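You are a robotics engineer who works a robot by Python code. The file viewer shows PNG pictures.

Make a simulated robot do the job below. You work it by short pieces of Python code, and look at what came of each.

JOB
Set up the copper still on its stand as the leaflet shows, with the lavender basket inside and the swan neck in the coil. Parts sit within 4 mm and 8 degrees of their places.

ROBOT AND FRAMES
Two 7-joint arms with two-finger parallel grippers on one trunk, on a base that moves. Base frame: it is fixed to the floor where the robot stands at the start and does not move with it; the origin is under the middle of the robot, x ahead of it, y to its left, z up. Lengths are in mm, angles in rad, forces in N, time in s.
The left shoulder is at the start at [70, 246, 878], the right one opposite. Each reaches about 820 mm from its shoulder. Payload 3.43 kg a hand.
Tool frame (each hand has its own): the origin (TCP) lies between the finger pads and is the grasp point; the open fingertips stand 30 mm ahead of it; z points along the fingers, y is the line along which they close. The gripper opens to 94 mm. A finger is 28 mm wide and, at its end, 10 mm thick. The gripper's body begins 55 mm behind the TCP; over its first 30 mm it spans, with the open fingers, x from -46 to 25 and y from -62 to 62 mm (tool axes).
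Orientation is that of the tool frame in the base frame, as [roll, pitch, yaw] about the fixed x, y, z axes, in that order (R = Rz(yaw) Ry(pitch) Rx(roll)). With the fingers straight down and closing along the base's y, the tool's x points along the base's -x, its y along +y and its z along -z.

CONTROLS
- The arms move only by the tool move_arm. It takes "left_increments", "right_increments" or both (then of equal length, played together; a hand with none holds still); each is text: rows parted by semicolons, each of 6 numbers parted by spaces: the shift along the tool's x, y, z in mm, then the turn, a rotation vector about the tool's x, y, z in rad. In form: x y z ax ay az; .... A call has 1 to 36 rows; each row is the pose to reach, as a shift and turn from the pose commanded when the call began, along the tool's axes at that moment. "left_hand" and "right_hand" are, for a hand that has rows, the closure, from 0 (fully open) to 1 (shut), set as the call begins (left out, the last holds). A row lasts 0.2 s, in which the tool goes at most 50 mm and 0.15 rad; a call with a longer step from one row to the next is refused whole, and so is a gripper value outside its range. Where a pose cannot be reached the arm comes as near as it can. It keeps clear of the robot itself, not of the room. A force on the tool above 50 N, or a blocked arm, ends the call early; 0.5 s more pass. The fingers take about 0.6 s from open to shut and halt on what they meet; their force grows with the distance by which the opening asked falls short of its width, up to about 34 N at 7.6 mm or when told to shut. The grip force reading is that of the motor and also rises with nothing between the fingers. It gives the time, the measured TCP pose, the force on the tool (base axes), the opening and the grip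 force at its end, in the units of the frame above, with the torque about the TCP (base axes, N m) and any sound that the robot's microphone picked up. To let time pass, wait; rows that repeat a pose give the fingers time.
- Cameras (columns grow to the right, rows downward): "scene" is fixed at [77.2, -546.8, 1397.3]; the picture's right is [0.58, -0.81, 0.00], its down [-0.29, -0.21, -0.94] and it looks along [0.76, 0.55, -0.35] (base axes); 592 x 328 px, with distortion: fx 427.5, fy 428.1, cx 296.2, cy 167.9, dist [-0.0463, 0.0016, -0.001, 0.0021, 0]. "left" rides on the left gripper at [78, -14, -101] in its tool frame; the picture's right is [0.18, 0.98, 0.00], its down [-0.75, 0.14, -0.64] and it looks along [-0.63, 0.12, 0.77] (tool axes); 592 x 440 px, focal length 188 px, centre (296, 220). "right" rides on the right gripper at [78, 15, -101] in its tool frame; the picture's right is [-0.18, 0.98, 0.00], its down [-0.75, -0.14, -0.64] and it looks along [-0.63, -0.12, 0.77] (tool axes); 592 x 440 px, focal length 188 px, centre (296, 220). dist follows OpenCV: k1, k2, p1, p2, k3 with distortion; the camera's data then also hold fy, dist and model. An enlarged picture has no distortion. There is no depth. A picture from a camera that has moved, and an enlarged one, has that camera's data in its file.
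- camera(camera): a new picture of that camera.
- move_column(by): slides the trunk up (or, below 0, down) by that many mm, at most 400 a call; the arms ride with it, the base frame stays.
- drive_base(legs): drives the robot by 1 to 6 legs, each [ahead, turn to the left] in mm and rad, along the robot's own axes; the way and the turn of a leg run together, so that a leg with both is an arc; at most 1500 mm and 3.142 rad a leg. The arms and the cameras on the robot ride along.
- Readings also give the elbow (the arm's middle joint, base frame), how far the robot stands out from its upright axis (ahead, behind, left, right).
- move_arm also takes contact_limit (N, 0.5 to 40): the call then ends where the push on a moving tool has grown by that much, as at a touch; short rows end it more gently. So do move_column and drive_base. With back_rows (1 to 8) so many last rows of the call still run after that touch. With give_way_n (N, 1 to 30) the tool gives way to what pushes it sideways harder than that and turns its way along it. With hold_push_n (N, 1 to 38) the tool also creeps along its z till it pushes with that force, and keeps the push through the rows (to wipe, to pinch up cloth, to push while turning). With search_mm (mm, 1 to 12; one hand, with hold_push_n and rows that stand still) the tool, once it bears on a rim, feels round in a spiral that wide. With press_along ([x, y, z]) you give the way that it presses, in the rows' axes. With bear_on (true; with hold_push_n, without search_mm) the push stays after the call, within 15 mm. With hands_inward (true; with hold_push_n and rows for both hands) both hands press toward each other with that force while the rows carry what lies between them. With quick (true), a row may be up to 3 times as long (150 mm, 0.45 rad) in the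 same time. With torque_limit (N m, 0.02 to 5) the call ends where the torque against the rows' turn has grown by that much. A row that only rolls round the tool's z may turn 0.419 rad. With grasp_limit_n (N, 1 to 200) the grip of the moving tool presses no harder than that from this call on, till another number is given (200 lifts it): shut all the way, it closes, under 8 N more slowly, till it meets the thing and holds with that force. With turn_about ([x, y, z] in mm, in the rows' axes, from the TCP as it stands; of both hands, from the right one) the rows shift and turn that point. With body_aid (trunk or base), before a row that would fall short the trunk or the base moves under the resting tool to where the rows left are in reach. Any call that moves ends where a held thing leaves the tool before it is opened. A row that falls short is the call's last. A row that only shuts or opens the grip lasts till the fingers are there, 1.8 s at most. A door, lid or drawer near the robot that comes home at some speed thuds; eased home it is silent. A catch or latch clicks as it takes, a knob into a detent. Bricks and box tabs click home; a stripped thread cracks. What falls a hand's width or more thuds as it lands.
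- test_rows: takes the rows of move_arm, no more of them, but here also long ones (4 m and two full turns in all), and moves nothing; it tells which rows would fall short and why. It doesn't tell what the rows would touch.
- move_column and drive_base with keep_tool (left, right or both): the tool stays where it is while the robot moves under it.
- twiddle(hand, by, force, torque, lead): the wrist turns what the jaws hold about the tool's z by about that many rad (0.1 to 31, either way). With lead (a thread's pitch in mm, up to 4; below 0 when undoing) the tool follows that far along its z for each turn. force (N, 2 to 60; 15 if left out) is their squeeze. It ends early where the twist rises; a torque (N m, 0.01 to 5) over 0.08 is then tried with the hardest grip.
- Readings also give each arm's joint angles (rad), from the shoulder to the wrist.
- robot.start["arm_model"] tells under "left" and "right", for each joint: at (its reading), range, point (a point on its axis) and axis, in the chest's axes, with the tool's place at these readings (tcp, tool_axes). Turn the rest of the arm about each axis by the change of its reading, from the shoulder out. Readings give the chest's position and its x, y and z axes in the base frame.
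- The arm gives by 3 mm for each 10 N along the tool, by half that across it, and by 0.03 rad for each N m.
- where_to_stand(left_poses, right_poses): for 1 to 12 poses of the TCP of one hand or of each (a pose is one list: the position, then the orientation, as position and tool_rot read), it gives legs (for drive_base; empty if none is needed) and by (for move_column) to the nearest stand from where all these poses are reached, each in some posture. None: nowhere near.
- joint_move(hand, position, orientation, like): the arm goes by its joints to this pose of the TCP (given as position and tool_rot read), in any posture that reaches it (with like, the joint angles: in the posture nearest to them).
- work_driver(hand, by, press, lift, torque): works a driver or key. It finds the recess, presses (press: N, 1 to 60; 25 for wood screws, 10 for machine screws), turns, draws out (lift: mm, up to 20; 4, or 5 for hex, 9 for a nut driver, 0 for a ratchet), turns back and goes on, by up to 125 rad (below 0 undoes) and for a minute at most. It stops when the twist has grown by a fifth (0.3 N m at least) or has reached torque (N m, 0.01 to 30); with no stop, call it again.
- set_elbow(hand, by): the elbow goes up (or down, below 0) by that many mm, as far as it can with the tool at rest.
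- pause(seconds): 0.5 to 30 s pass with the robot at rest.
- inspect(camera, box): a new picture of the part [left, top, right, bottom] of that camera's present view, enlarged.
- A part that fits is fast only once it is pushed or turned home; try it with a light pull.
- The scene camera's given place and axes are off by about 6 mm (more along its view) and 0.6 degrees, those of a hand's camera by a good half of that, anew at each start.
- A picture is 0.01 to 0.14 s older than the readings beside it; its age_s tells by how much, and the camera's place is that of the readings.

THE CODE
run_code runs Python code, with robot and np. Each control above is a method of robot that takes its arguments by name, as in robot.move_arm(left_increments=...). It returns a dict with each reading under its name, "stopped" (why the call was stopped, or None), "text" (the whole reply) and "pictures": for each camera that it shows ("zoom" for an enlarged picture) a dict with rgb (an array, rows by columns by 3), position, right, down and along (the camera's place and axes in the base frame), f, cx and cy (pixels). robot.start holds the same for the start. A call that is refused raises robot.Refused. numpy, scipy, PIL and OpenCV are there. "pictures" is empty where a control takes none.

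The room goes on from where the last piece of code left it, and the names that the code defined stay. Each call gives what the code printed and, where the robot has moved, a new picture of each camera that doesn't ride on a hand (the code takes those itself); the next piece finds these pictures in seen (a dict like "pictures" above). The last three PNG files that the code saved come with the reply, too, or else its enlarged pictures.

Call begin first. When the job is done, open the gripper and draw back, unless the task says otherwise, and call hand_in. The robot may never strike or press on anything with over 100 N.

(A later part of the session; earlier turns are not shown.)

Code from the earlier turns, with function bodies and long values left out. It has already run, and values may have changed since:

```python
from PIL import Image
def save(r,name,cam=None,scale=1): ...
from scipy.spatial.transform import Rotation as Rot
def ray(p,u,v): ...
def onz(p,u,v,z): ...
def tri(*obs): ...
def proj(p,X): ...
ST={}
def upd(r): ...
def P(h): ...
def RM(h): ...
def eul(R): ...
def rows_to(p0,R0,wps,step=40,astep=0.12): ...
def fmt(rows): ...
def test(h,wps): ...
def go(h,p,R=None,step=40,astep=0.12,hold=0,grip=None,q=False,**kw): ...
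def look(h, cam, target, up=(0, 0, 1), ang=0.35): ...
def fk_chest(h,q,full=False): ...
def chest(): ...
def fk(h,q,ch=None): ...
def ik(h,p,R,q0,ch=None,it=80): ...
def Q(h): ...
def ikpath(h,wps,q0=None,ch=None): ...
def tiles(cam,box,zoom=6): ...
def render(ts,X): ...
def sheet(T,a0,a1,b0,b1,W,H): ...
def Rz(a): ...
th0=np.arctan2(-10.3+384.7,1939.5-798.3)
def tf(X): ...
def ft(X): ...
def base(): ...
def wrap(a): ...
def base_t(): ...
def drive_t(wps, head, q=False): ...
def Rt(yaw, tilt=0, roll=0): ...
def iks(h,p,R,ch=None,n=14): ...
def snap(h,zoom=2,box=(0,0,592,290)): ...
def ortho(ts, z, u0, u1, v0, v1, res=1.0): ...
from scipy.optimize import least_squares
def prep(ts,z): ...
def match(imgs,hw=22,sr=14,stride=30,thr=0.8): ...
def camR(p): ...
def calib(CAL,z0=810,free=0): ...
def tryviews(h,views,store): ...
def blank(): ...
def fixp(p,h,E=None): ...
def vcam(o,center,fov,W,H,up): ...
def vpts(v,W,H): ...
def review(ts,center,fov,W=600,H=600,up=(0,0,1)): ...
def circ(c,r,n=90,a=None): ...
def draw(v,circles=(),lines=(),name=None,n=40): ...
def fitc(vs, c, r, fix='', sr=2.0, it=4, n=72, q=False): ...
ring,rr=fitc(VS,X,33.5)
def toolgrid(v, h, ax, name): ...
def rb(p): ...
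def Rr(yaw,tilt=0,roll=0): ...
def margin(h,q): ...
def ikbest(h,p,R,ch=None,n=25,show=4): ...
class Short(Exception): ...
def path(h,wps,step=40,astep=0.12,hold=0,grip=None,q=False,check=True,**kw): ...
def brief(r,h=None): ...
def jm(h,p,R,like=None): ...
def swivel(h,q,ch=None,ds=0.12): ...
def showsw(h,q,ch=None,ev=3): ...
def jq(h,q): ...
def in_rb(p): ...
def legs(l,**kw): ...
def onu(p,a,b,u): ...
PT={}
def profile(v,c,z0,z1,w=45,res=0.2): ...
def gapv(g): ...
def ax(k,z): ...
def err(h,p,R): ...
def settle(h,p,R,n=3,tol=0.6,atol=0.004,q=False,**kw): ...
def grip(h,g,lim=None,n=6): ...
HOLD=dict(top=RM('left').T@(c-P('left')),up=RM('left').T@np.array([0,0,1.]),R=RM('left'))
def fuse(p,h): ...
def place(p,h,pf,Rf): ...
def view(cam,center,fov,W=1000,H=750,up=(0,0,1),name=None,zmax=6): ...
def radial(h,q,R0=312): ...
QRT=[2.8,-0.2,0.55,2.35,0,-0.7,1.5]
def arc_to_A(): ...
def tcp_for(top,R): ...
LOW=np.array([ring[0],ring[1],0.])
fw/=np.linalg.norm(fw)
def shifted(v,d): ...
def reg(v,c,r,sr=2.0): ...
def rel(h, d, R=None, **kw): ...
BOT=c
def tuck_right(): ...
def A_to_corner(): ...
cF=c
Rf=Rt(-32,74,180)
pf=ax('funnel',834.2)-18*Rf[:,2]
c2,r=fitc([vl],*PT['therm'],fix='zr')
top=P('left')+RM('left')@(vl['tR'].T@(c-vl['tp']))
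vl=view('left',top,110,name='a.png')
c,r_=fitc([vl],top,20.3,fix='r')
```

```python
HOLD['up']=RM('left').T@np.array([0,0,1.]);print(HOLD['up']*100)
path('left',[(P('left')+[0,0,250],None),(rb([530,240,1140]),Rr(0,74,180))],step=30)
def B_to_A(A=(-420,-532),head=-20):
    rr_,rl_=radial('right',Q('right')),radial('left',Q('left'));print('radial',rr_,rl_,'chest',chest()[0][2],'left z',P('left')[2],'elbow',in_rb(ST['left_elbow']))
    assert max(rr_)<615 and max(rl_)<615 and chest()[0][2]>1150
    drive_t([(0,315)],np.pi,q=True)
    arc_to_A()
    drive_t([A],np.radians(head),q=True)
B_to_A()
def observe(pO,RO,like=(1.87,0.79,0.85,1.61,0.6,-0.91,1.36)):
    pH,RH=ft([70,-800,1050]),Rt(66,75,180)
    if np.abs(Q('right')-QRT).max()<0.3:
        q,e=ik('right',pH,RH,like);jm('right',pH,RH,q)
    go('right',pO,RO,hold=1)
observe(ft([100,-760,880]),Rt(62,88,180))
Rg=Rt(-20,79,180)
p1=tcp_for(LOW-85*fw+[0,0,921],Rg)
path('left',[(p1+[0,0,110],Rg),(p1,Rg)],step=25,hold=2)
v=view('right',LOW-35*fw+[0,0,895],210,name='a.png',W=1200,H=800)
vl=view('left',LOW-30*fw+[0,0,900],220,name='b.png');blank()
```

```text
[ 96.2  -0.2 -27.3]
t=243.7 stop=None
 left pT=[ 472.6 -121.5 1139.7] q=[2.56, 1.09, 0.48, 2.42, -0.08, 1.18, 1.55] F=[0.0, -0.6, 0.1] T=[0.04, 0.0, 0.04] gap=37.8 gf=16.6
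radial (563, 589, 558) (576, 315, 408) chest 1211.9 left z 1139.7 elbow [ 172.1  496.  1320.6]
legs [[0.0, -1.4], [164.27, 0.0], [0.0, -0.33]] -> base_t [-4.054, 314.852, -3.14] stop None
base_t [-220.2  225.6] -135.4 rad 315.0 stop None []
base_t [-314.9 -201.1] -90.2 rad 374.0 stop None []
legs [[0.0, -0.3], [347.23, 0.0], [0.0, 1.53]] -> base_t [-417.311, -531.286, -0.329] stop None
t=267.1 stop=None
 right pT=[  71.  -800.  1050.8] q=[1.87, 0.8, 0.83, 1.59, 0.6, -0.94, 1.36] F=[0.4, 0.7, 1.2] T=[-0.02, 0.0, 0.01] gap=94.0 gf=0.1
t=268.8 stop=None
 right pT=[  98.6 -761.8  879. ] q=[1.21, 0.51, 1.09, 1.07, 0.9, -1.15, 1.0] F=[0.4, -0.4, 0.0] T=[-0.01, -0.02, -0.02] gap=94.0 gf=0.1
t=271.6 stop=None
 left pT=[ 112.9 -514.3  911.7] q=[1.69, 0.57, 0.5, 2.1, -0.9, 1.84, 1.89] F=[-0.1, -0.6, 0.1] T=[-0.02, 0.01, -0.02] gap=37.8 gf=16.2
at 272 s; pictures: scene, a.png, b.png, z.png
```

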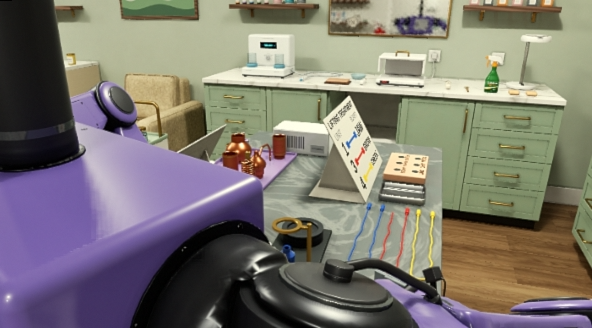

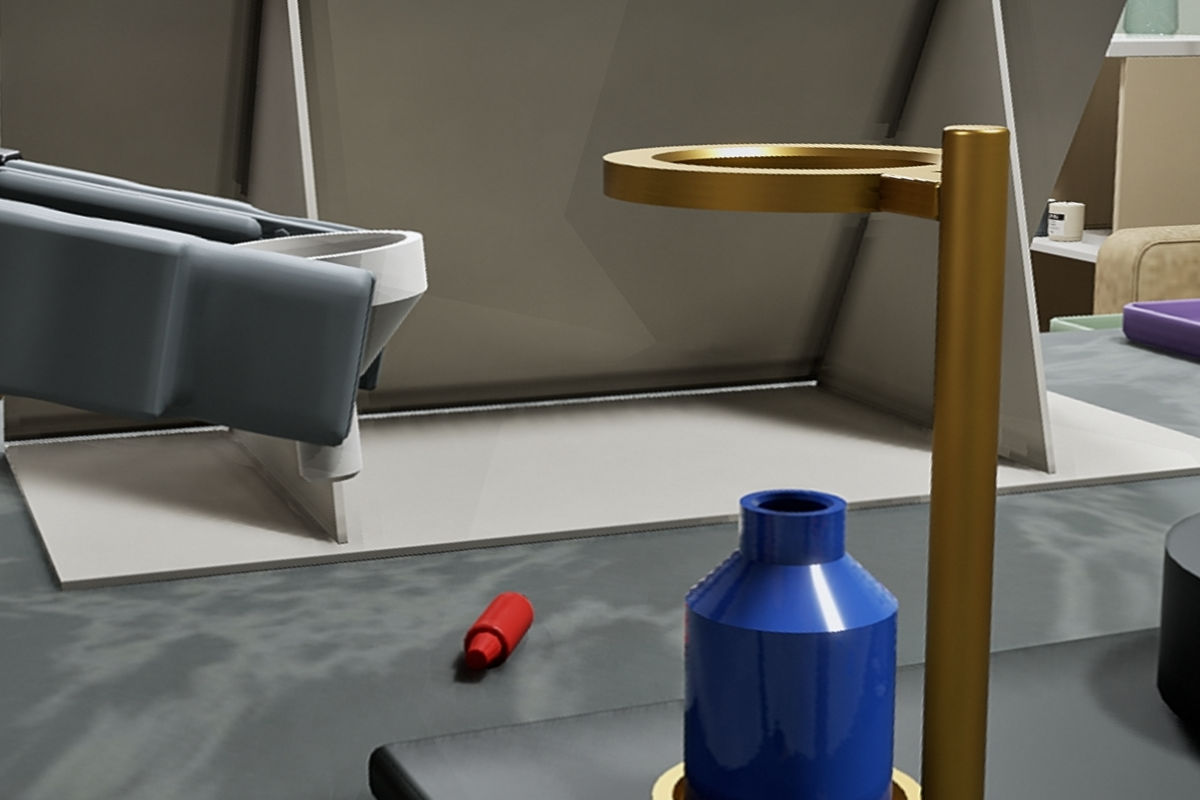

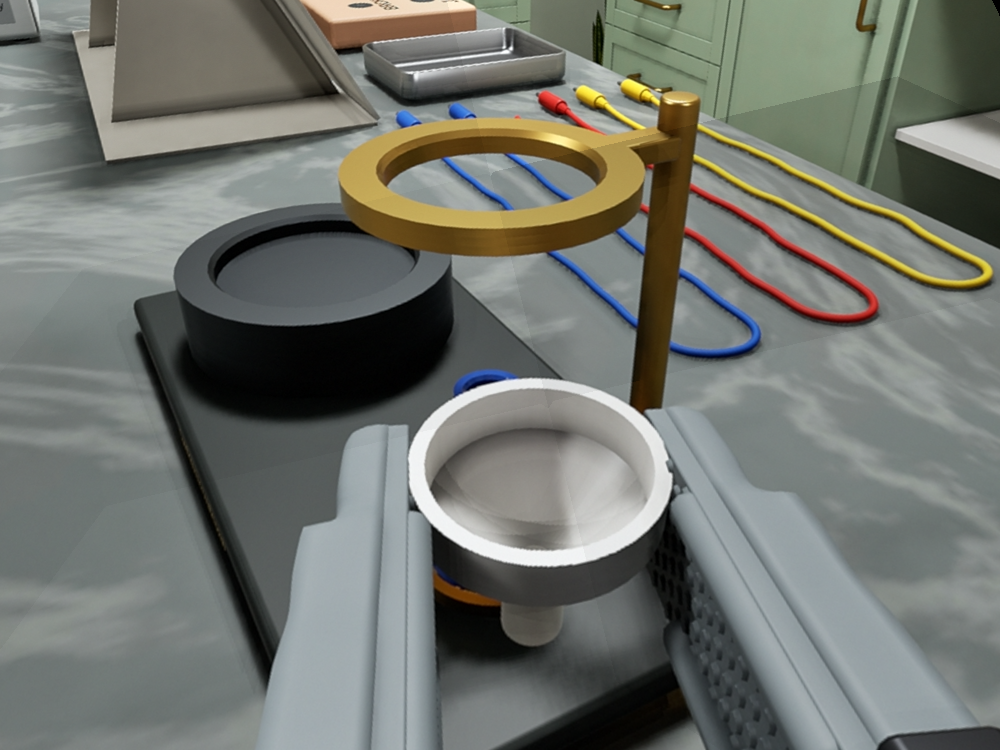

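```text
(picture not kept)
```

```python
v2=reg(v,BOT,9.5);vl2=reg(vl,ring,34)
tip,e=tri((v2,331,473.5),(vl2,532,620));print('tip',tf(tip),e)
tip,r_=fitc([v2,vl2],tip,5.2,sr=1)
HOLD['tip']=vl2['tR'].T@(tip-vl2['tp']);print(HOLD['tip'],HOLD['top']-40*HOLD['up'],HOLD['tip']-HOLD['top'])
c,r_=fitc([v2,vl2],ring-[0,0,7],34,fix='xyr',sr=1.5)
tp,tR=vl2['tp'],vl2['tR']
print('finger top edge z at ring edge',(tp+tR@np.array([14,0,-12]))[2],'funnel front top',(tp+tR@(HOLD['top']+20*np.cross(HOLD['up'],[0,1,0])))[2])
_=draw(v2,[(tip,5.2),(c,34),(ring,34),(BOT,9.5)],[(tp+tR@np.array([14,y,-40]),tp+tR@np.array([14,y,30])) for y in (19,29,-19)],name='a.png');blank()
```

```text
reg [0.4 0.1 1. ]
  reg [1.  1.2 1.1]
tip [ 132.9 -520.5  882.7] [0.0, 0.0]
fit [132.47, -520.18, 882.55] r 5.29 n 92 med 0.13
[-26.1  -0.2  25.9] [-26.5   0.3  27.7] [-38.1  -0.4   9.1]
fit [209.86, -549.11, 932.25] r 34.0 n 73 med 0.14
finger top edge z at ring edge 929.1518998337305 funnel front top 923.4345480088219
at 272 s; pictures: a.png, z.png
```

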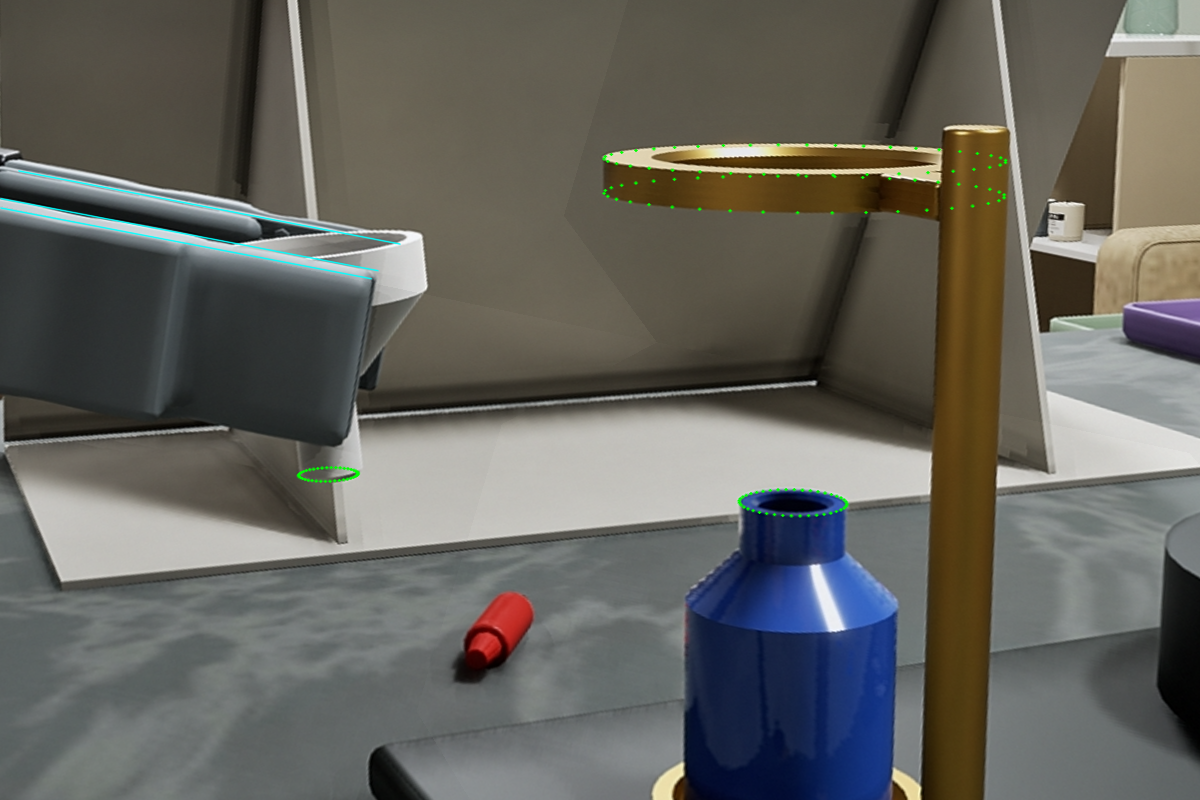

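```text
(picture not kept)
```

```python
def tipfit(r=5.29,pred=None):
    pred=P('left')+RM('left')@HOLD['tip'] if pred is None else pred
    v=view('right',BOT+[0,0,25]-8*fw,130,W=1100,H=800);v2=reg(v,BOT,9.5)
    return v2,pred
d=BOT+[0,0,4.4]-20*fw-tip
r=rel('left',d,step=5,contact_limit=2.5,hold=2)
v2,pred=tipfit(pred=tip+d)
c,r_=fitc([v2],pred,5.29,fix='r',sr=2)
tp,tR=P('left'),RM('left')
_=draw(v2,[(pred,5.29),(ring-[0,0,6],34),(BOT,9.5)],[(tp+tR@np.array([14,y,-40]),tp+tR@np.array([14,y,30])) for y in (19,-19)],name='a.png');print(tf(pred));blank()
```

```text
t=274.8 stop=None
 left pT=[ 171.9 -533.6  911.3] q=[1.69, 0.55, 0.57, 1.92, -0.76, 1.61, 1.99] F=[0.4, 0.2, -0.6] T=[-0.01, 0.02, 0.0] gap=37.8 gf=17.2
  reg [0.6 0.  1.1]
fit [327.44, -212.21, 796.55] r 5.29 n 60 med 0.21
[ 191.  -541.1  881.7]
at 275 s; pictures: scene, a.png, z.png
```

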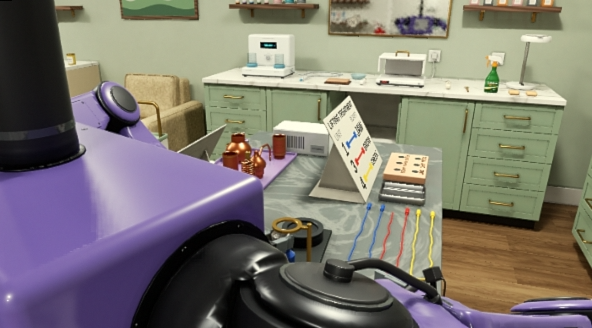

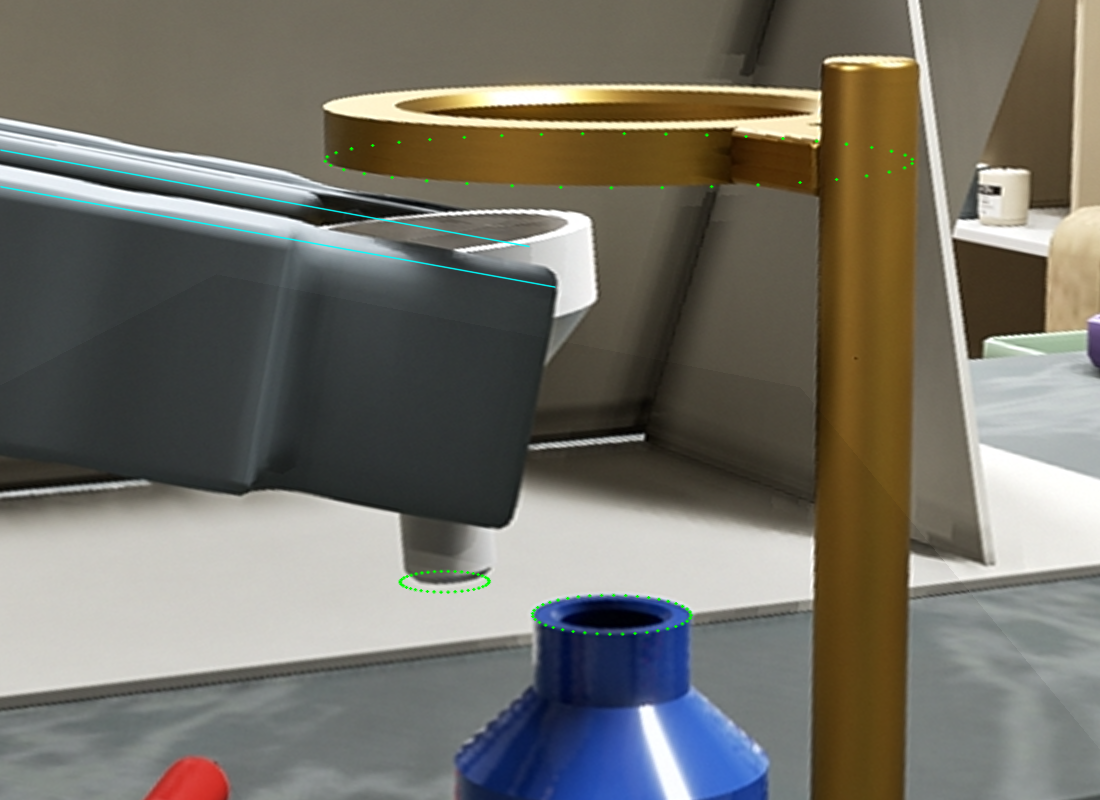

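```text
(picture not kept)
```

```python
p=P('left')
r=path('left',[(p+[0,0,-1.8]+2*fw,None),(p+[0,0,-1.8]+19.4*fw,None)],step=3,contact_limit=2.5,hold=2)
def check_funnel():
    v=view('right',BOT+[0,0,22],110,W=1000,H=800);v2=reg(v,BOT-[0,0,20],18)
    vl=view('left',LOW+[0,0,925],130,W=900,H=800)
    c1,_=fitc([vl],ring,34,fix='r',sr=3,it=6,q=True)
    tp=vl['tp']+(ring-c1);tipL=tp+vl['tR']@HOLD['tip'];print('ring shift',Rz(-th0)@(ring-c1),'tip by left',tf(tipL),'bottle',tf(BOT))
    a=draw(v2,[(tipL,5.29),(BOT,9.5)],[(BOT,BOT+[0,0,20])]);b=draw(vl,[(c1,34)])
    Image.fromarray(np.hstack([a,b])).save('a.png');return tipL
tipL=check_funnel();blank()
```

```text
t=276.8 stop=None
 left pT=[ 190.1 -540.9  909.9] q=[1.67, 0.54, 0.59, 1.85, -0.73, 1.54, 2.02] F=[0.0, 0.7, -0.8] T=[0.03, 0.02, 0.01] gap=37.8 gf=16.5
  reg [-0.3 -0.5 -1.8]
ring shift [ 0.7 -0.1  1.2] tip by left [ 209.9 -547.8  880.5] bottle [ 209.8 -547.9  877.3]
at 277 s; pictures: scene, a.png, z.png
```

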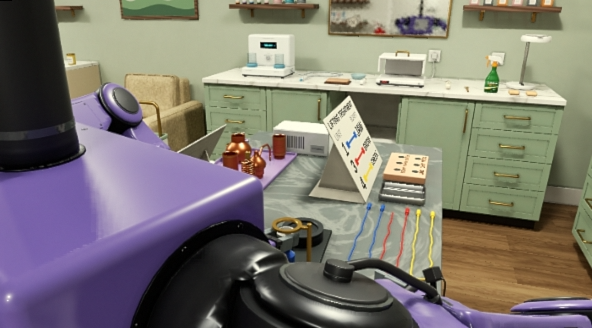

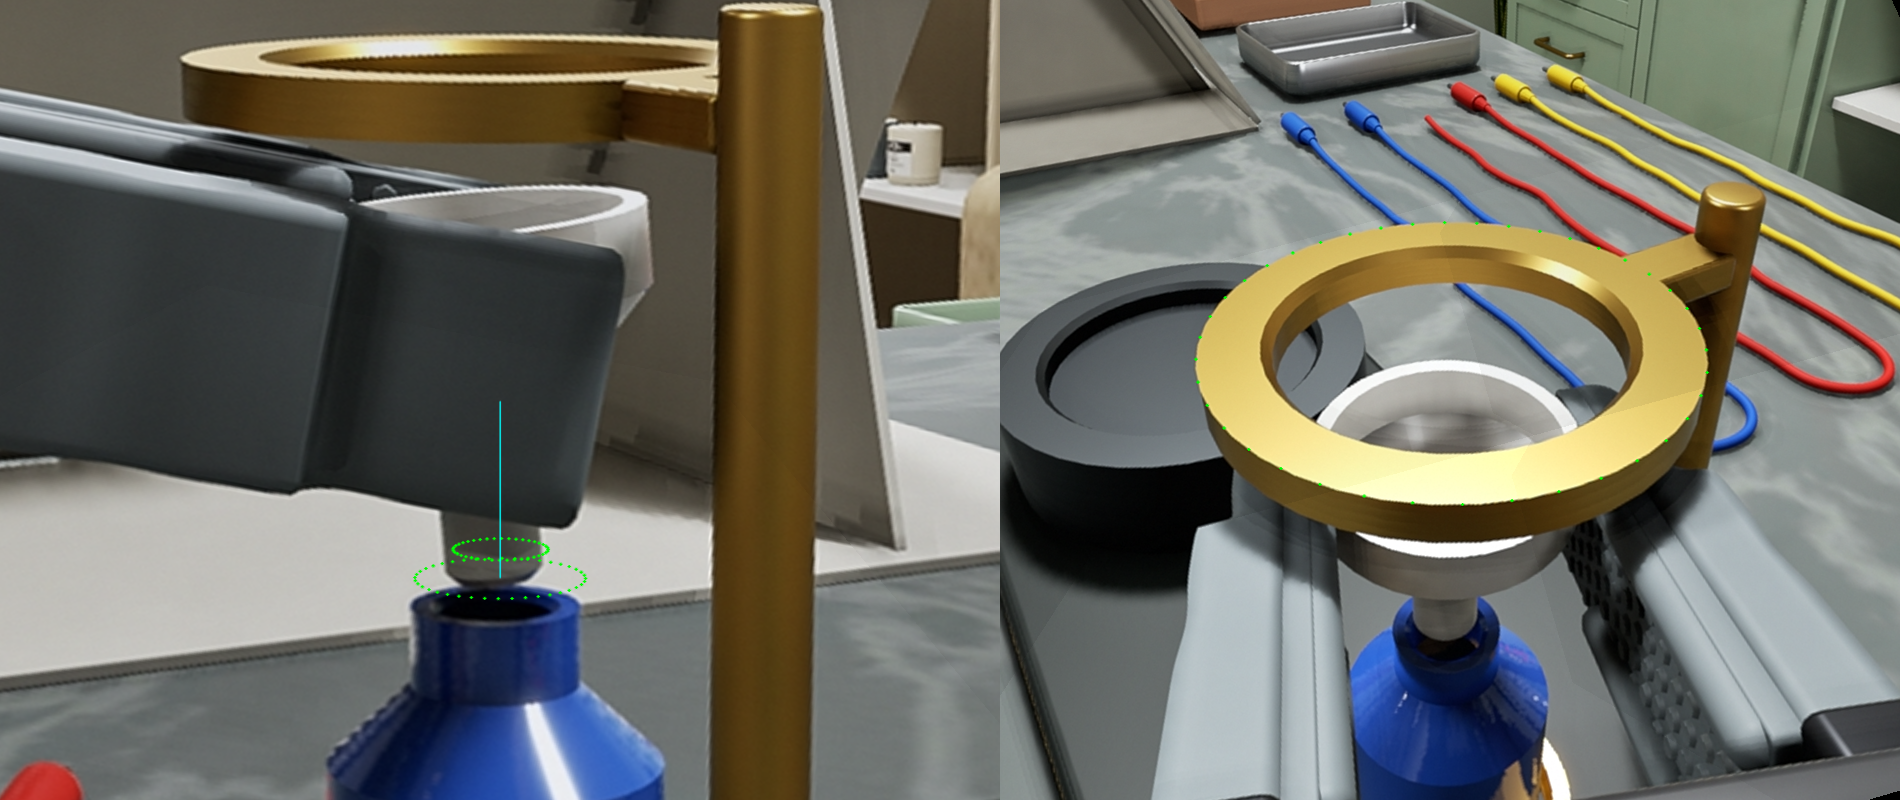

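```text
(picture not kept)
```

```python
def about(h,tipT,dtip,dR):
    # pose that moves tool point tipT by dtip and turns the tool by dR (base axes)
    R=dR@RM(h);return P(h)+RM(h)@tipT+np.array(dtip,float)-R@tipT,R
side=np.cross([0,0,1.],fw)
pit=lambda a:Rot.from_rotvec(side*np.radians(a)).as_matrix()
print((pit(4)@RM('left'))[:,2],RM('left')[:,2]*100)
z0=P('left')[2];t0_=P('left')+RM('left')@HOLD['tip']
wps=[about('left',HOLD['tip'],[0,0,-5]+0.2*fw,pit(1)),about('left',HOLD['tip'],[0,0,-11]+0.2*fw,pit(3.5)),about('left',HOLD['tip'],[0,0,-24]+0.2*fw,pit(4))]
r=path('left',wps,step=1.5,contact_limit=2.5)
print('tip moved',Rz(-th0)@(P('left')+RM('left')@HOLD['tip']-t0_))
r=upd(robot.pause(seconds=0.8));brief(r,'left')
tipL=check_funnel();blank()
```

```text
[ 1.  -0.  -0.3] [ 98.1  -3.1 -19. ]
t=280.9 stop=stopped in row 17 (left hand): the force on the tool changed by as much as was asked; the commanded pose now lies on the row's line, as far along as the tool got
 left pT=[ 193.6 -541.   890.1] q=[1.65, 0.53, 0.6, 1.82, -0.65, 1.45, 2.04] F=[-0.4, -0.5, 0.7] T=[0.01, -0.02, 0.0] gap=37.8 gf=16.8
  # stopped in row 17 (left hand): the force on the tool changed by as much as was asked; the commanded pose now lies on the row's line, as far along as the tool got
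tip moved [  1.5   0.9 -21.2]
t=281.7 stop=None
 left pT=[ 193.  -540.2  889.5] q=[1.65, 0.54, 0.6, 1.82, -0.65, 1.45, 2.04] F=[-0.5, -1.3, 0.9] T=[0.01, -0.02, -0.05] gap=37.8 gf=16.3
  reg [-1.   0.2 -0.8]
ring shift [ 1.  -0.5  1.2] tip by left [ 210.2 -546.9  859.5] bottle [ 209.8 -547.9  877.3]
at 282 s; pictures: scene, a.png, z.png
```

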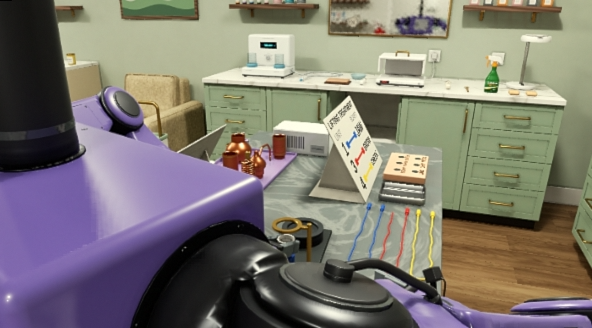

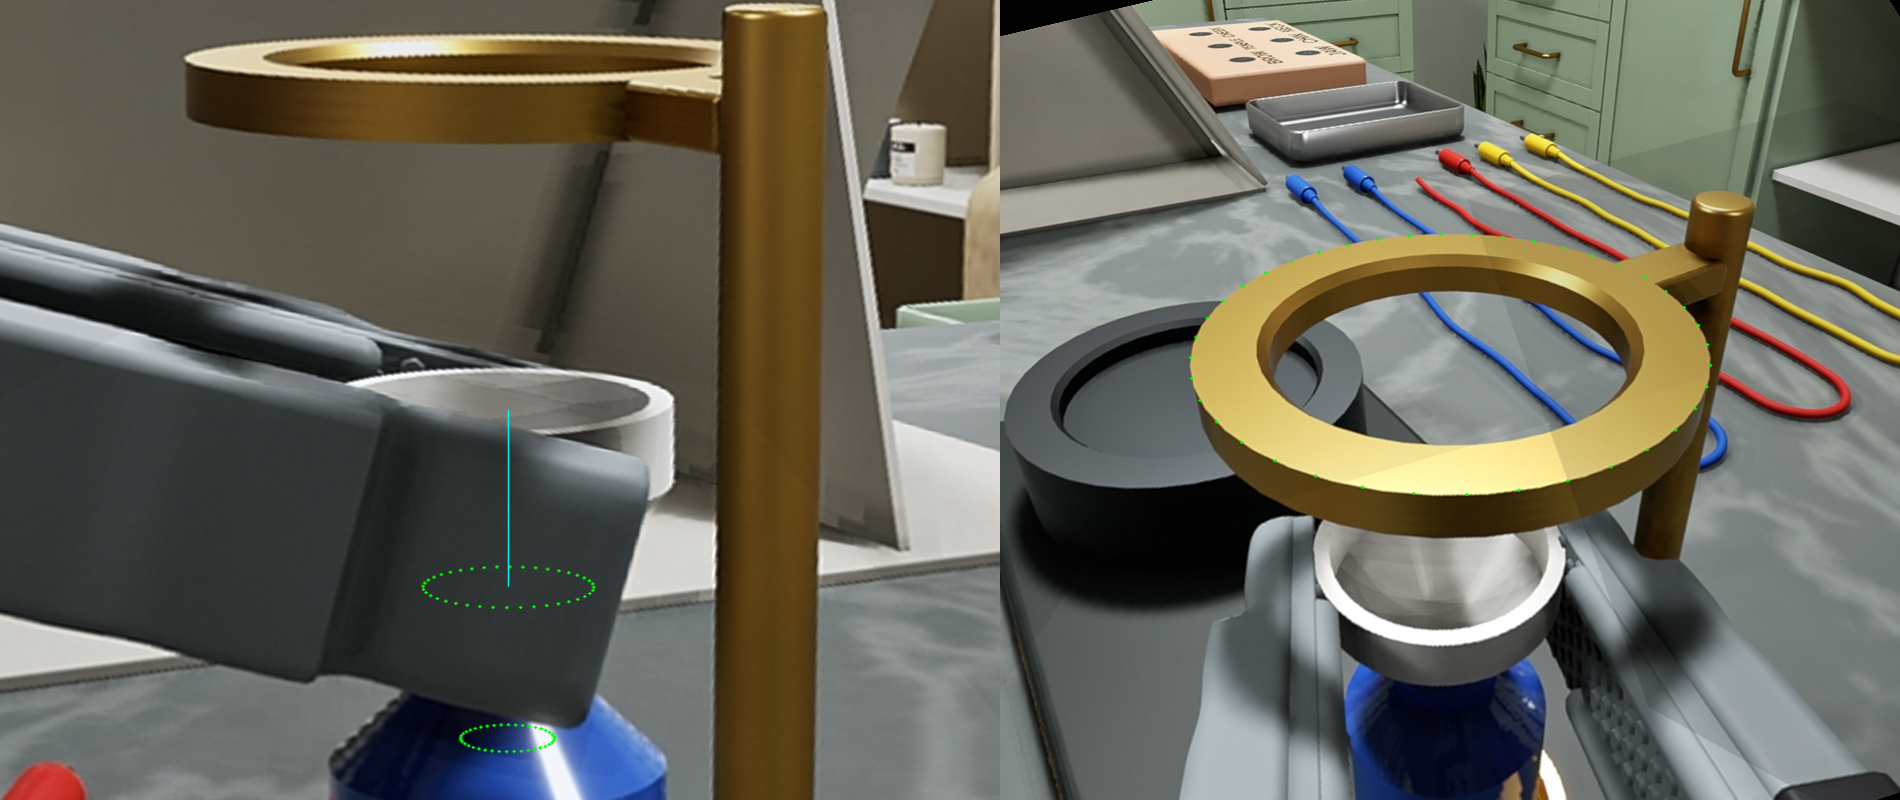

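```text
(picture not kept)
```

```python
grip('left',gapv(51),n=5)
rel('left',-80*fw,step=8,contact_limit=3,hold=1)
v=view('right',LOW+[0,0,875],160,name='b.png');vl=view('left',LOW+[0,0,875],170,name='a.png')
v2,vl2=reg(v,ring,34),reg(vl,ring,34)
FUN,r_=fitc([v2,vl2],LOW+[0,0,899.5],20.2,sr=2.5);blank()
```

```text
t=283.1 stop=None
 left pT=[ 193.2 -540.3  889.3] q=[1.65, 0.53, 0.6, 1.82, -0.65, 1.45, 2.04] F=[-0.2, 0.3, 0.3] T=[0.01, 0.04, -0.04] gap=50.7 gf=0.0
t=286.9 stop=None
 left pT=[ 116.6 -514.1  890.3] q=[1.66, 0.57, 0.52, 2.06, -0.82, 1.74, 1.93] F=[-0.3, 0.2, -0.6] T=[0.0, -0.03, 0.02] gap=50.7 gf=0.1
  reg [ 1.4 -0.6  1. ]
  reg [-0.3  0.  -0.9]
fit [209.65, -548.32, 900.47] r 20.39 n 103 med 0.21
at 287 s; pictures: scene, b.png, a.png, z.png
```

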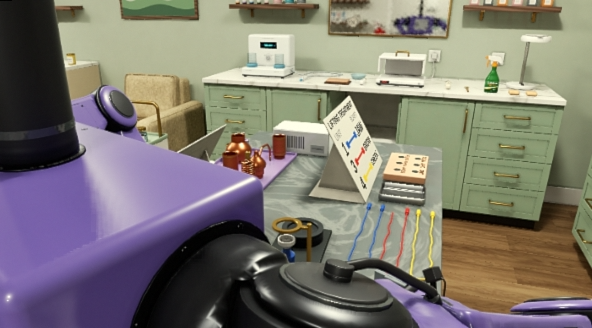

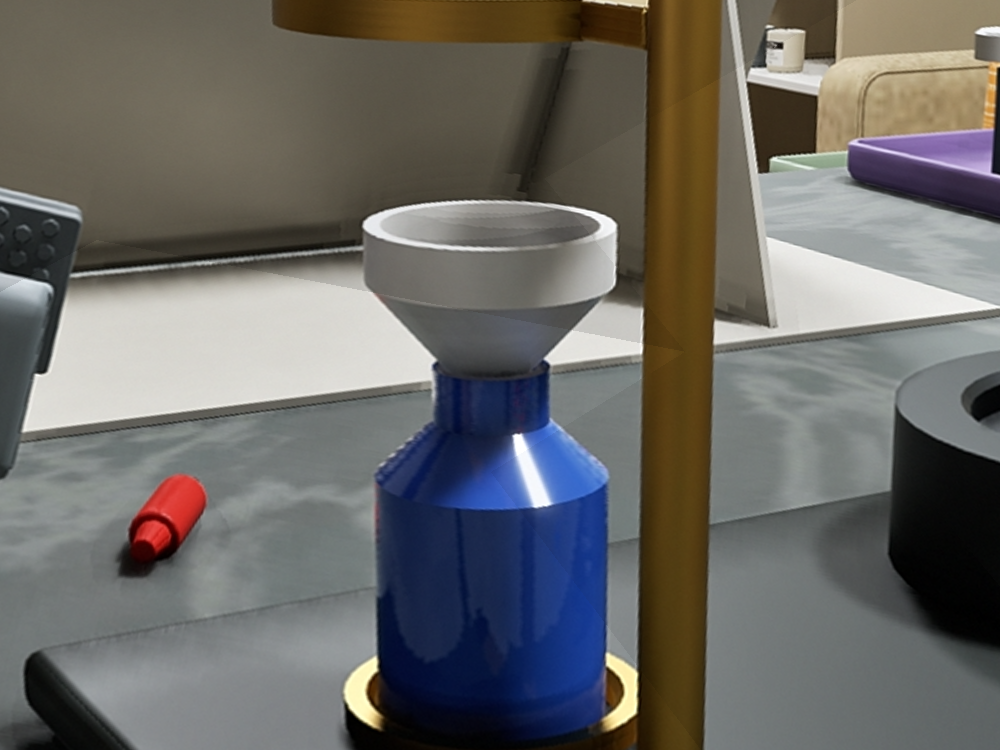

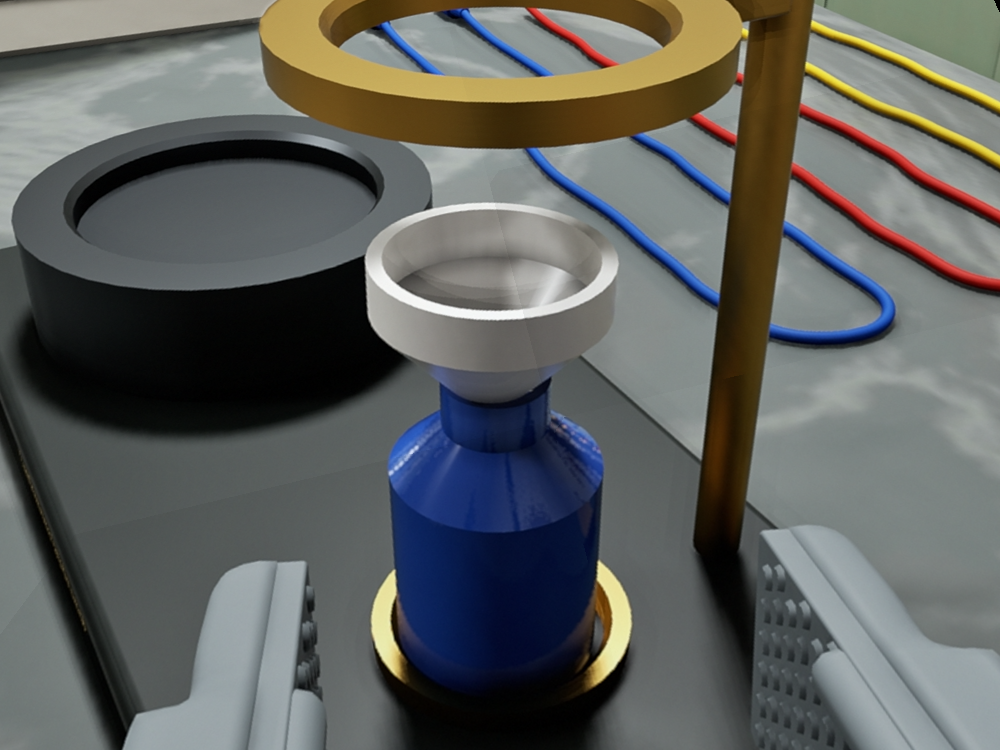

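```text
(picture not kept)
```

```python
path('left',[(P('left')-25*fw+[0,0,130],None),(rb([520,220,1130]),Rr(0,65,180))],step=35,q=True)
tuck_right()
pC,RC=rb([410,170,1150]),Rr(0,0)
qC,e=ik('left',pC,RC,[2.43,0.67,1.01,1.97,-0.45,-1.67,1.56]);print(e);s=showsw('left',qC)
```

```text
t=293.0 stop=None
 right pT=[-178.8 -735.9  986. ] q=[2.79, -0.18, 0.56, 2.35, -0.05, -0.7, 1.54] F=[0.7, -0.9, -0.5] T=[0.01, -0.02, 0.0] gap=94.0 gf=0.0
0.0
   0 [2.9, 0.4, 0.47, 2.06, -0.17, -1.29, 1.03] 0.07 [160.4 347.8 257.3]
   3 [2.79, 0.57, 0.6, 2.06, -0.31, -1.41, 1.22] 0.17 [179.5 387.3 229.8]
   6 [2.65, 0.71, 0.77, 2.06, -0.41, -1.55, 1.39] 0.32 [198.9 418.1 196.3]
   9 [2.48, 0.81, 0.97, 2.06, -0.48, -1.71, 1.54] 0.45 [216.9 439.3 160.8]
   12 [2.28, 0.88, 1.18, 2.06, -0.51, -1.86, 1.67] 0.45 [232.5 452.  126.1]
   15 [2.08, 0.92, 1.4, 2.06, -0.52, -2.01, 1.8] 0.45 [246.1 458.2  93.2]
   18 [1.88, 0.92, 1.62, 2.06, -0.51, -2.16, 1.92] 0.45 [258.1 459.5  61.5]
   21 [1.69, 0.91, 1.83, 2.06, -0.47, -2.33, 2.06] 0.45 [268.8 456.4  30.8]
   24 [1.52, 0.87, 2.01, 2.06, -0.4, -2.52, 2.22] 0.34 [278.  449.6   1.9]
   27 [1.39, 0.82, 2.15, 2.06, -0.29, -2.73, 2.41] 0.13 [284.9 441.  -22.1]
at 293 s; pictures: scene
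```

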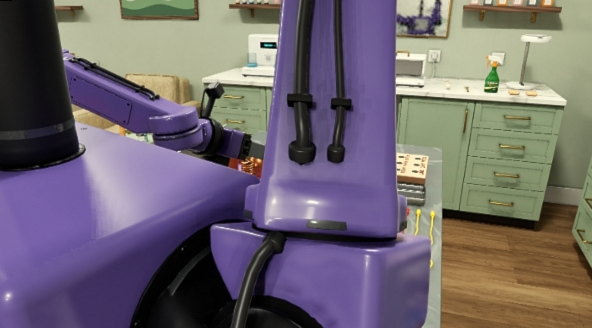

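```python
QLT=s[8].copy();jm('left',pC,RC,QLT)
A_to_corner()
def goB(u,v=345):
    drive_t([(u,v,1)],-np.pi/2,q=True)
goB(540)
def hover(k,yaw,gap,dz=65,fov=170,R_=None):
    R=Rt(yaw,0);p=ax(k,PT[k][0][2]+dz)
    path('left',[(np.array([p[0],p[1],max(p[2],min(P('left')[2],1120))]),R),(p,R)],step=35,grip=gapv(gap),hold=2)
    vl=view('left',PT[k][0],fov,up=-R[:,0])
    c,r=fitc([vl],*PT[k],fix='zr');c2,_=fitc([vl],c,PT[k][1],fix='r',sr=1)
    draw(vl,[(c,r)],name='a.png');print('in tool',vl['tR'].T@(c-vl['tp']));blank()
    return R,c,vl
Rg,c,vl=hover('cool',-90,78)
```

```text
t=296.8 stop=None
 left pT=[  24.6 -502.6 1149.6] q=[2.51, 0.8, 0.94, 2.06, -0.47, -1.68, 1.52] F=[-0.2, -0.6, -0.9] T=[0.01, 0.01, -0.01] gap=50.7 gf=0.1
radial (564, 590, 558) (487, 310, 489) chest 1213.3 left z 1149.6 elbow [ 213.2  438.3 1377.5]
legs [[0.0, -1.54], [-347.02, 0.0], [0.0, 0.3]] -> base_t [-312.091, -199.661, -1.58] stop None
base_t [-221.   225.9] -135.6 rad 316.0 stop None []
base_t [ 13.8 317.4] 179.7 rad 318.0 stop None []
legs [[0.0, 0.06], [-526.89, 0.0], [0.0, 1.52]] -> base_t [536.083, 345.399, -1.569] stop None
t=320.4 stop=None
 left pT=[ 751.5 -137.9  951.3] q=[2.03, 0.76, 0.81, 1.86, -1.0, -1.26, 1.26] F=[-0.3, 0.6, 0.3] T=[-0.01, 0.02, 0.01] gap=77.9 gf=0.0
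fit [751.87, -139.89, 886.98] r 27.88 n 55 med 0.16
fit [751.82, -140.09, 886.66] r 27.88 n 43 med 0.11
in tool [-1.9  1.  64. ]
at 320 s; pictures: scene, a.png, z.png
```

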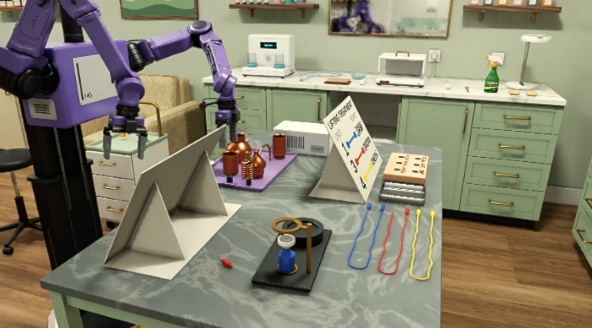

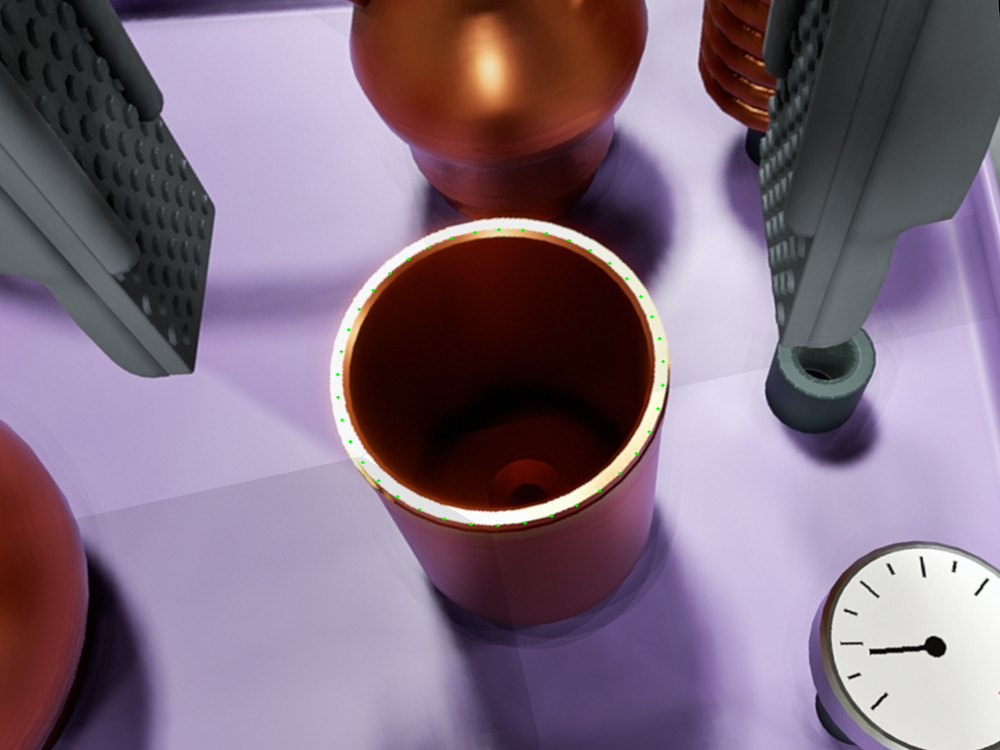

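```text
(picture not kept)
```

```python
c0=c+Rz(th0)@np.array([0,0.8,0])
c,r=fitc([vl],c0,29.2,fix='z',sr=1.0);draw(vl,[(c,r)],name='a.png',n=60)
PT['cool']=(c,r)
def descend(vl,c,want,R):
    # move so that point c comes to 'want' in the tool frame, with the tool upright
    d=(c-R@np.array(want,float))-vl['tp'];p=P('left')
    r=path('left',[(p+[d[0],d[1],-5],R),(p+d,R)],step=5,contact_limit=3,hold=2)
    return r
r=descend(vl,c,[0,0,2],Rg)
def inhand(c,r,fov=130,fix='r',name='b.png',sr=1.5):
    vl=view('left',c,fov,up=-RM('left')[:,0]);c2,r2=fitc([vl],c,r,fix=fix,sr=sr)
    t=vl['tR'].T@(c2-vl['tp']);print('in tool',t.round(2).tolist());draw(vl,[(c2,r2)],name=name,n=60);return t,vl
t,vl=inhand(*PT['cool']);blank()
```

```text
fit [752.02, -139.23, 886.98] r 28.57 n 55 med 0.13
t=323.8 stop=None
 left pT=[ 752.4 -139.   889.9] q=[1.87, 0.72, 0.8, 1.79, -1.14, -1.14, 1.25] F=[-0.5, -0.4, -1.0] T=[0.0, 0.02, -0.02] gap=77.9 gf=0.0
fit [751.98, -138.04, 888.66] r 28.57 n 61 med 0.08
in tool [-0.22, -1.19, 1.22]
at 324 s; pictures: scene, a.png, b.png, z.png
```

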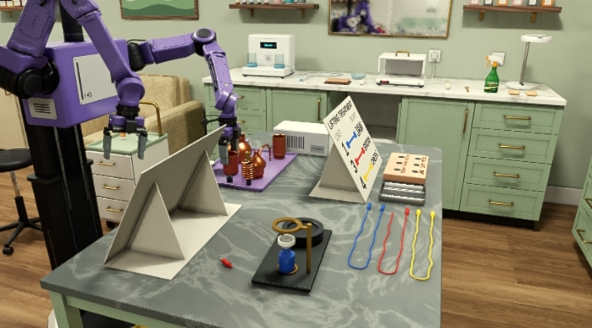

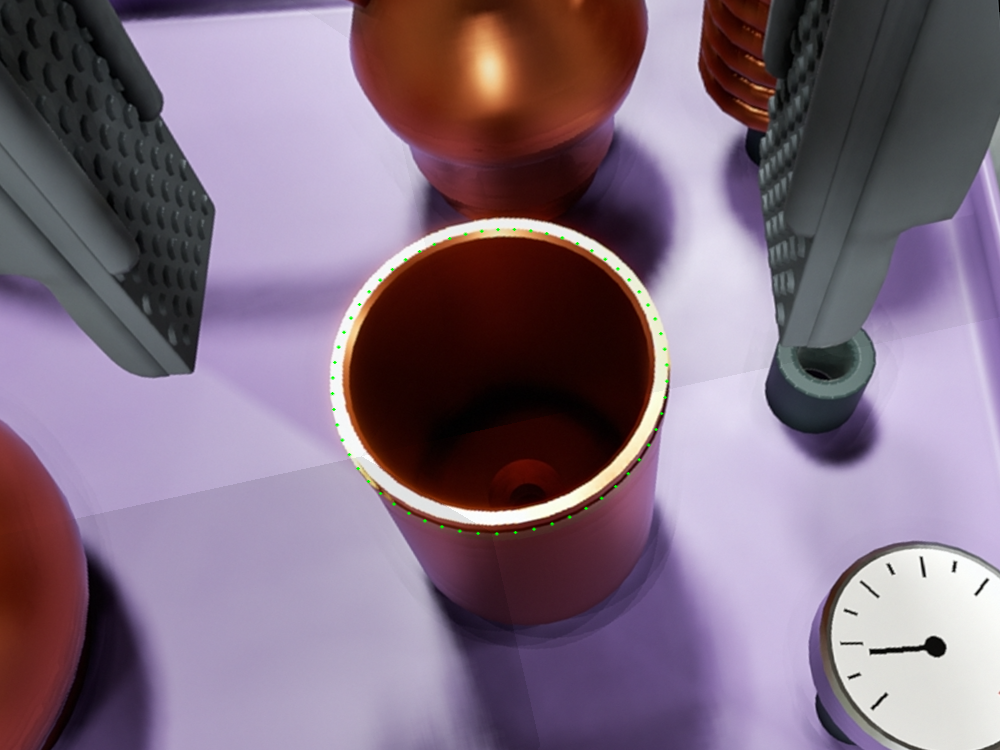

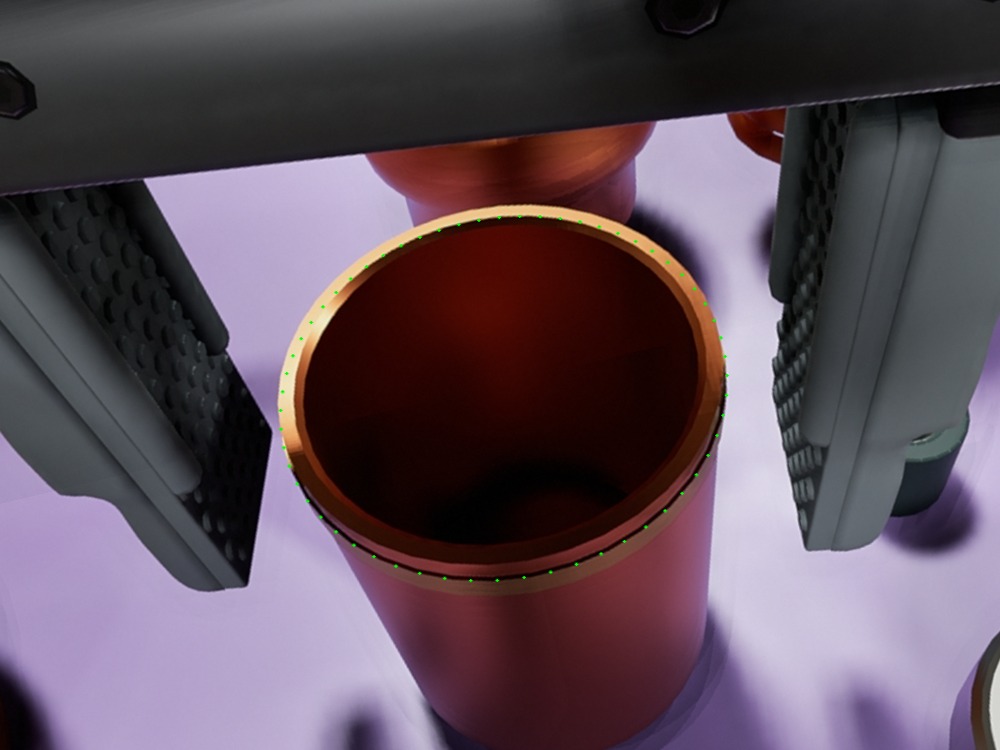

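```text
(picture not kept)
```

```python
def fitpts(obs,c,r,fix='',q=False):
    # obs: list of (view, [(u,v),...]) lying on the circle
    x=np.r_[np.array(c,float),r];fr=[i for i,k in enumerate('xyzr') if k not in fix]
    def res(y):
        z=x.copy();z[fr]=y;out=[]
        for v,pts in obs:
            for u,w in pts:
                X=onz(v,u,w,z[2]);o,d=ray(v,u,w);n=X[:2]-z[:2];L=np.linalg.norm(n);n=np.r_[n/L,0]
                tg=np.array([-n[1],n[0],0]);m=np.cross(tg,d);m/=np.linalg.norm(m)
                out.append((L-z[3])*abs(m@n))
        return np.array(out)
    s=least_squares(res,x[fr]);x[fr]=s.x
    if not q: print('pts fit',tf(x[:3]).round(2).tolist(),x[3].round(2),np.abs(s.fun).max().round(2))
    return x[:3],x[3]
c,r=fitpts([(vl,[(520,205),(279,405),(726,375),(490,563),(340,283),(665,250)])],*PT['cool'],fix='z')
c,r=fitc([vl],c,r,fix='z',sr=0.5);print(vl['tR'].T@(c-vl['tp']));PT['cool']=(c,r)
grip('left',1.0,25,n=8)
HOLD=dict(up=RM('left').T@np.array([0,0,1.]))
t,vl=inhand(c+1.2*RM('left')[:,1],r,sr=0.7,name='a.png')
r_=rel('left',[0,0,50],step=5,contact_limit=6,hold=3)
t,vl=inhand(P('left')+RM('left')@t,r,sr=0.7);HOLD['top']=t;blank()
```

```text
pts fit [752.24, -141.4, 886.98] 29.14 0.45
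fit [752.61, -141.56, 886.98] r 29.25 n 69 med 0.04
[-3.7 -0.6  2.9]
t=326.2 stop=None
 left pT=[ 752.5 -139.3  890.2] q=[1.87, 0.72, 0.8, 1.79, -1.13, -1.14, 1.25] F=[0.3, -0.2, 1.1] T=[0.05, 0.02, 0.01] gap=56.9 gf=20.3
fit [752.86, -140.89, 887.0] r 29.25 n 37 med 0.09
in tool [-2.23, 0.45, 3.96]
t=329.0 stop=None
 left pT=[ 751.8 -137.9  938.9] q=[2.0, 0.76, 0.8, 1.84, -1.02, -1.25, 1.26] F=[-0.2, -0.4, -1.6] T=[-0.02, -0.01, 0.0] gap=56.9 gf=20.2
fit [752.59, -138.54, 937.24] r 29.25 n 58 med 0.07
in tool [-0.42, 0.22, 2.22]
at 329 s; pictures: scene, a.png, b.png, z.png
```

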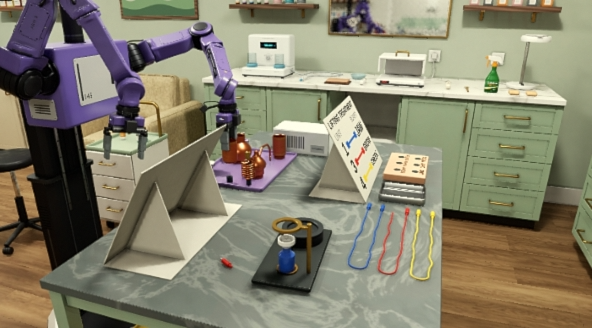

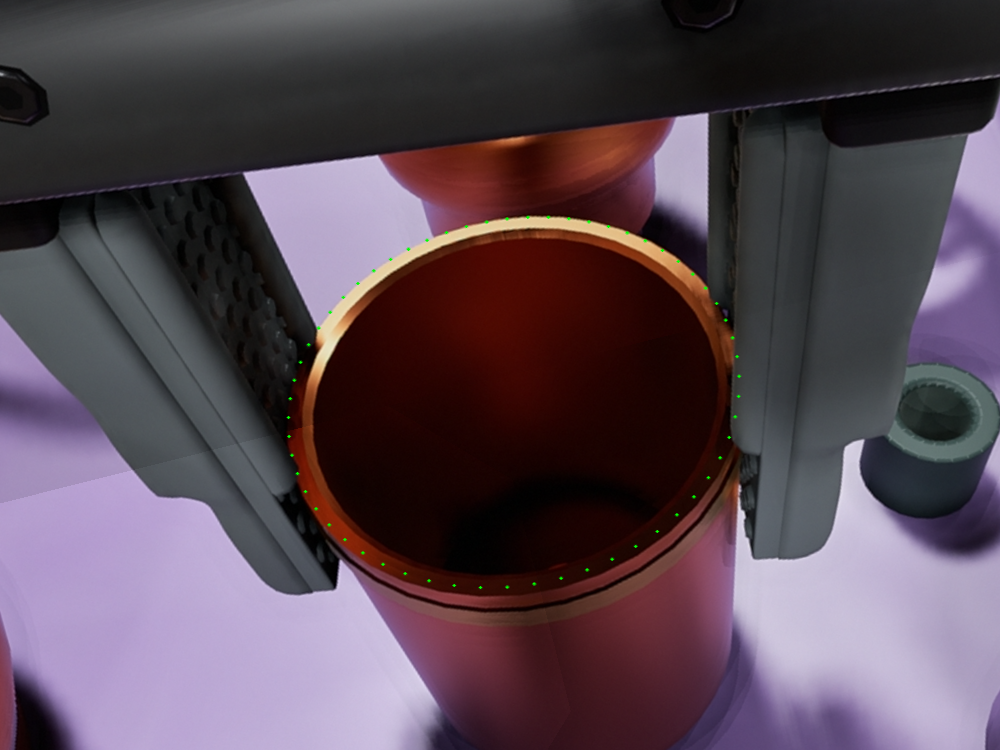

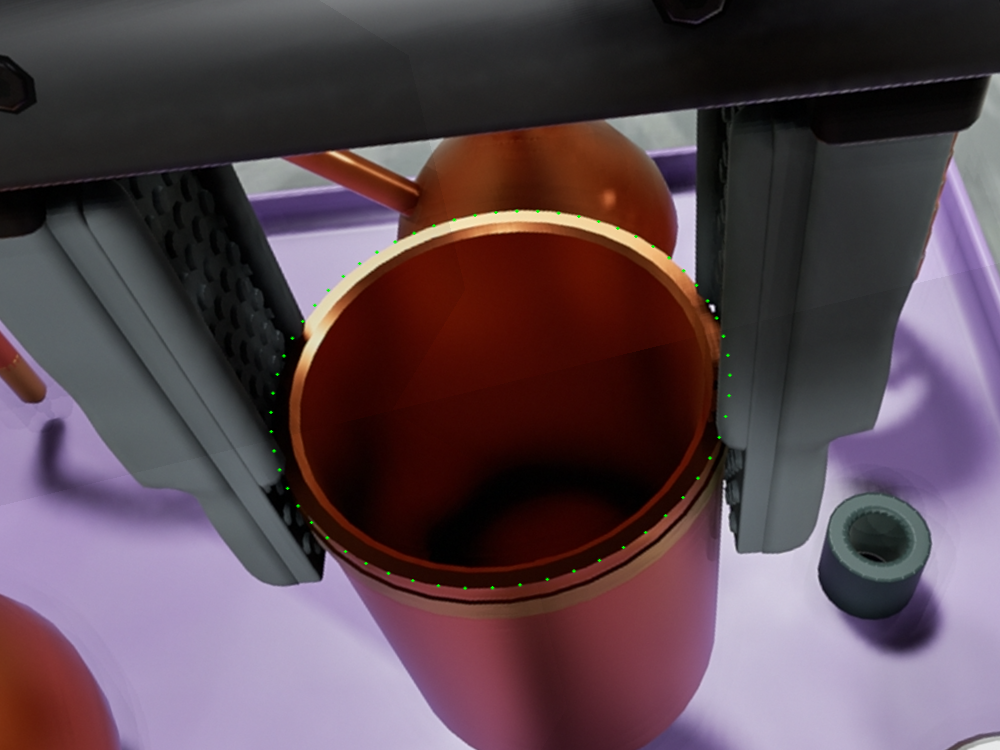

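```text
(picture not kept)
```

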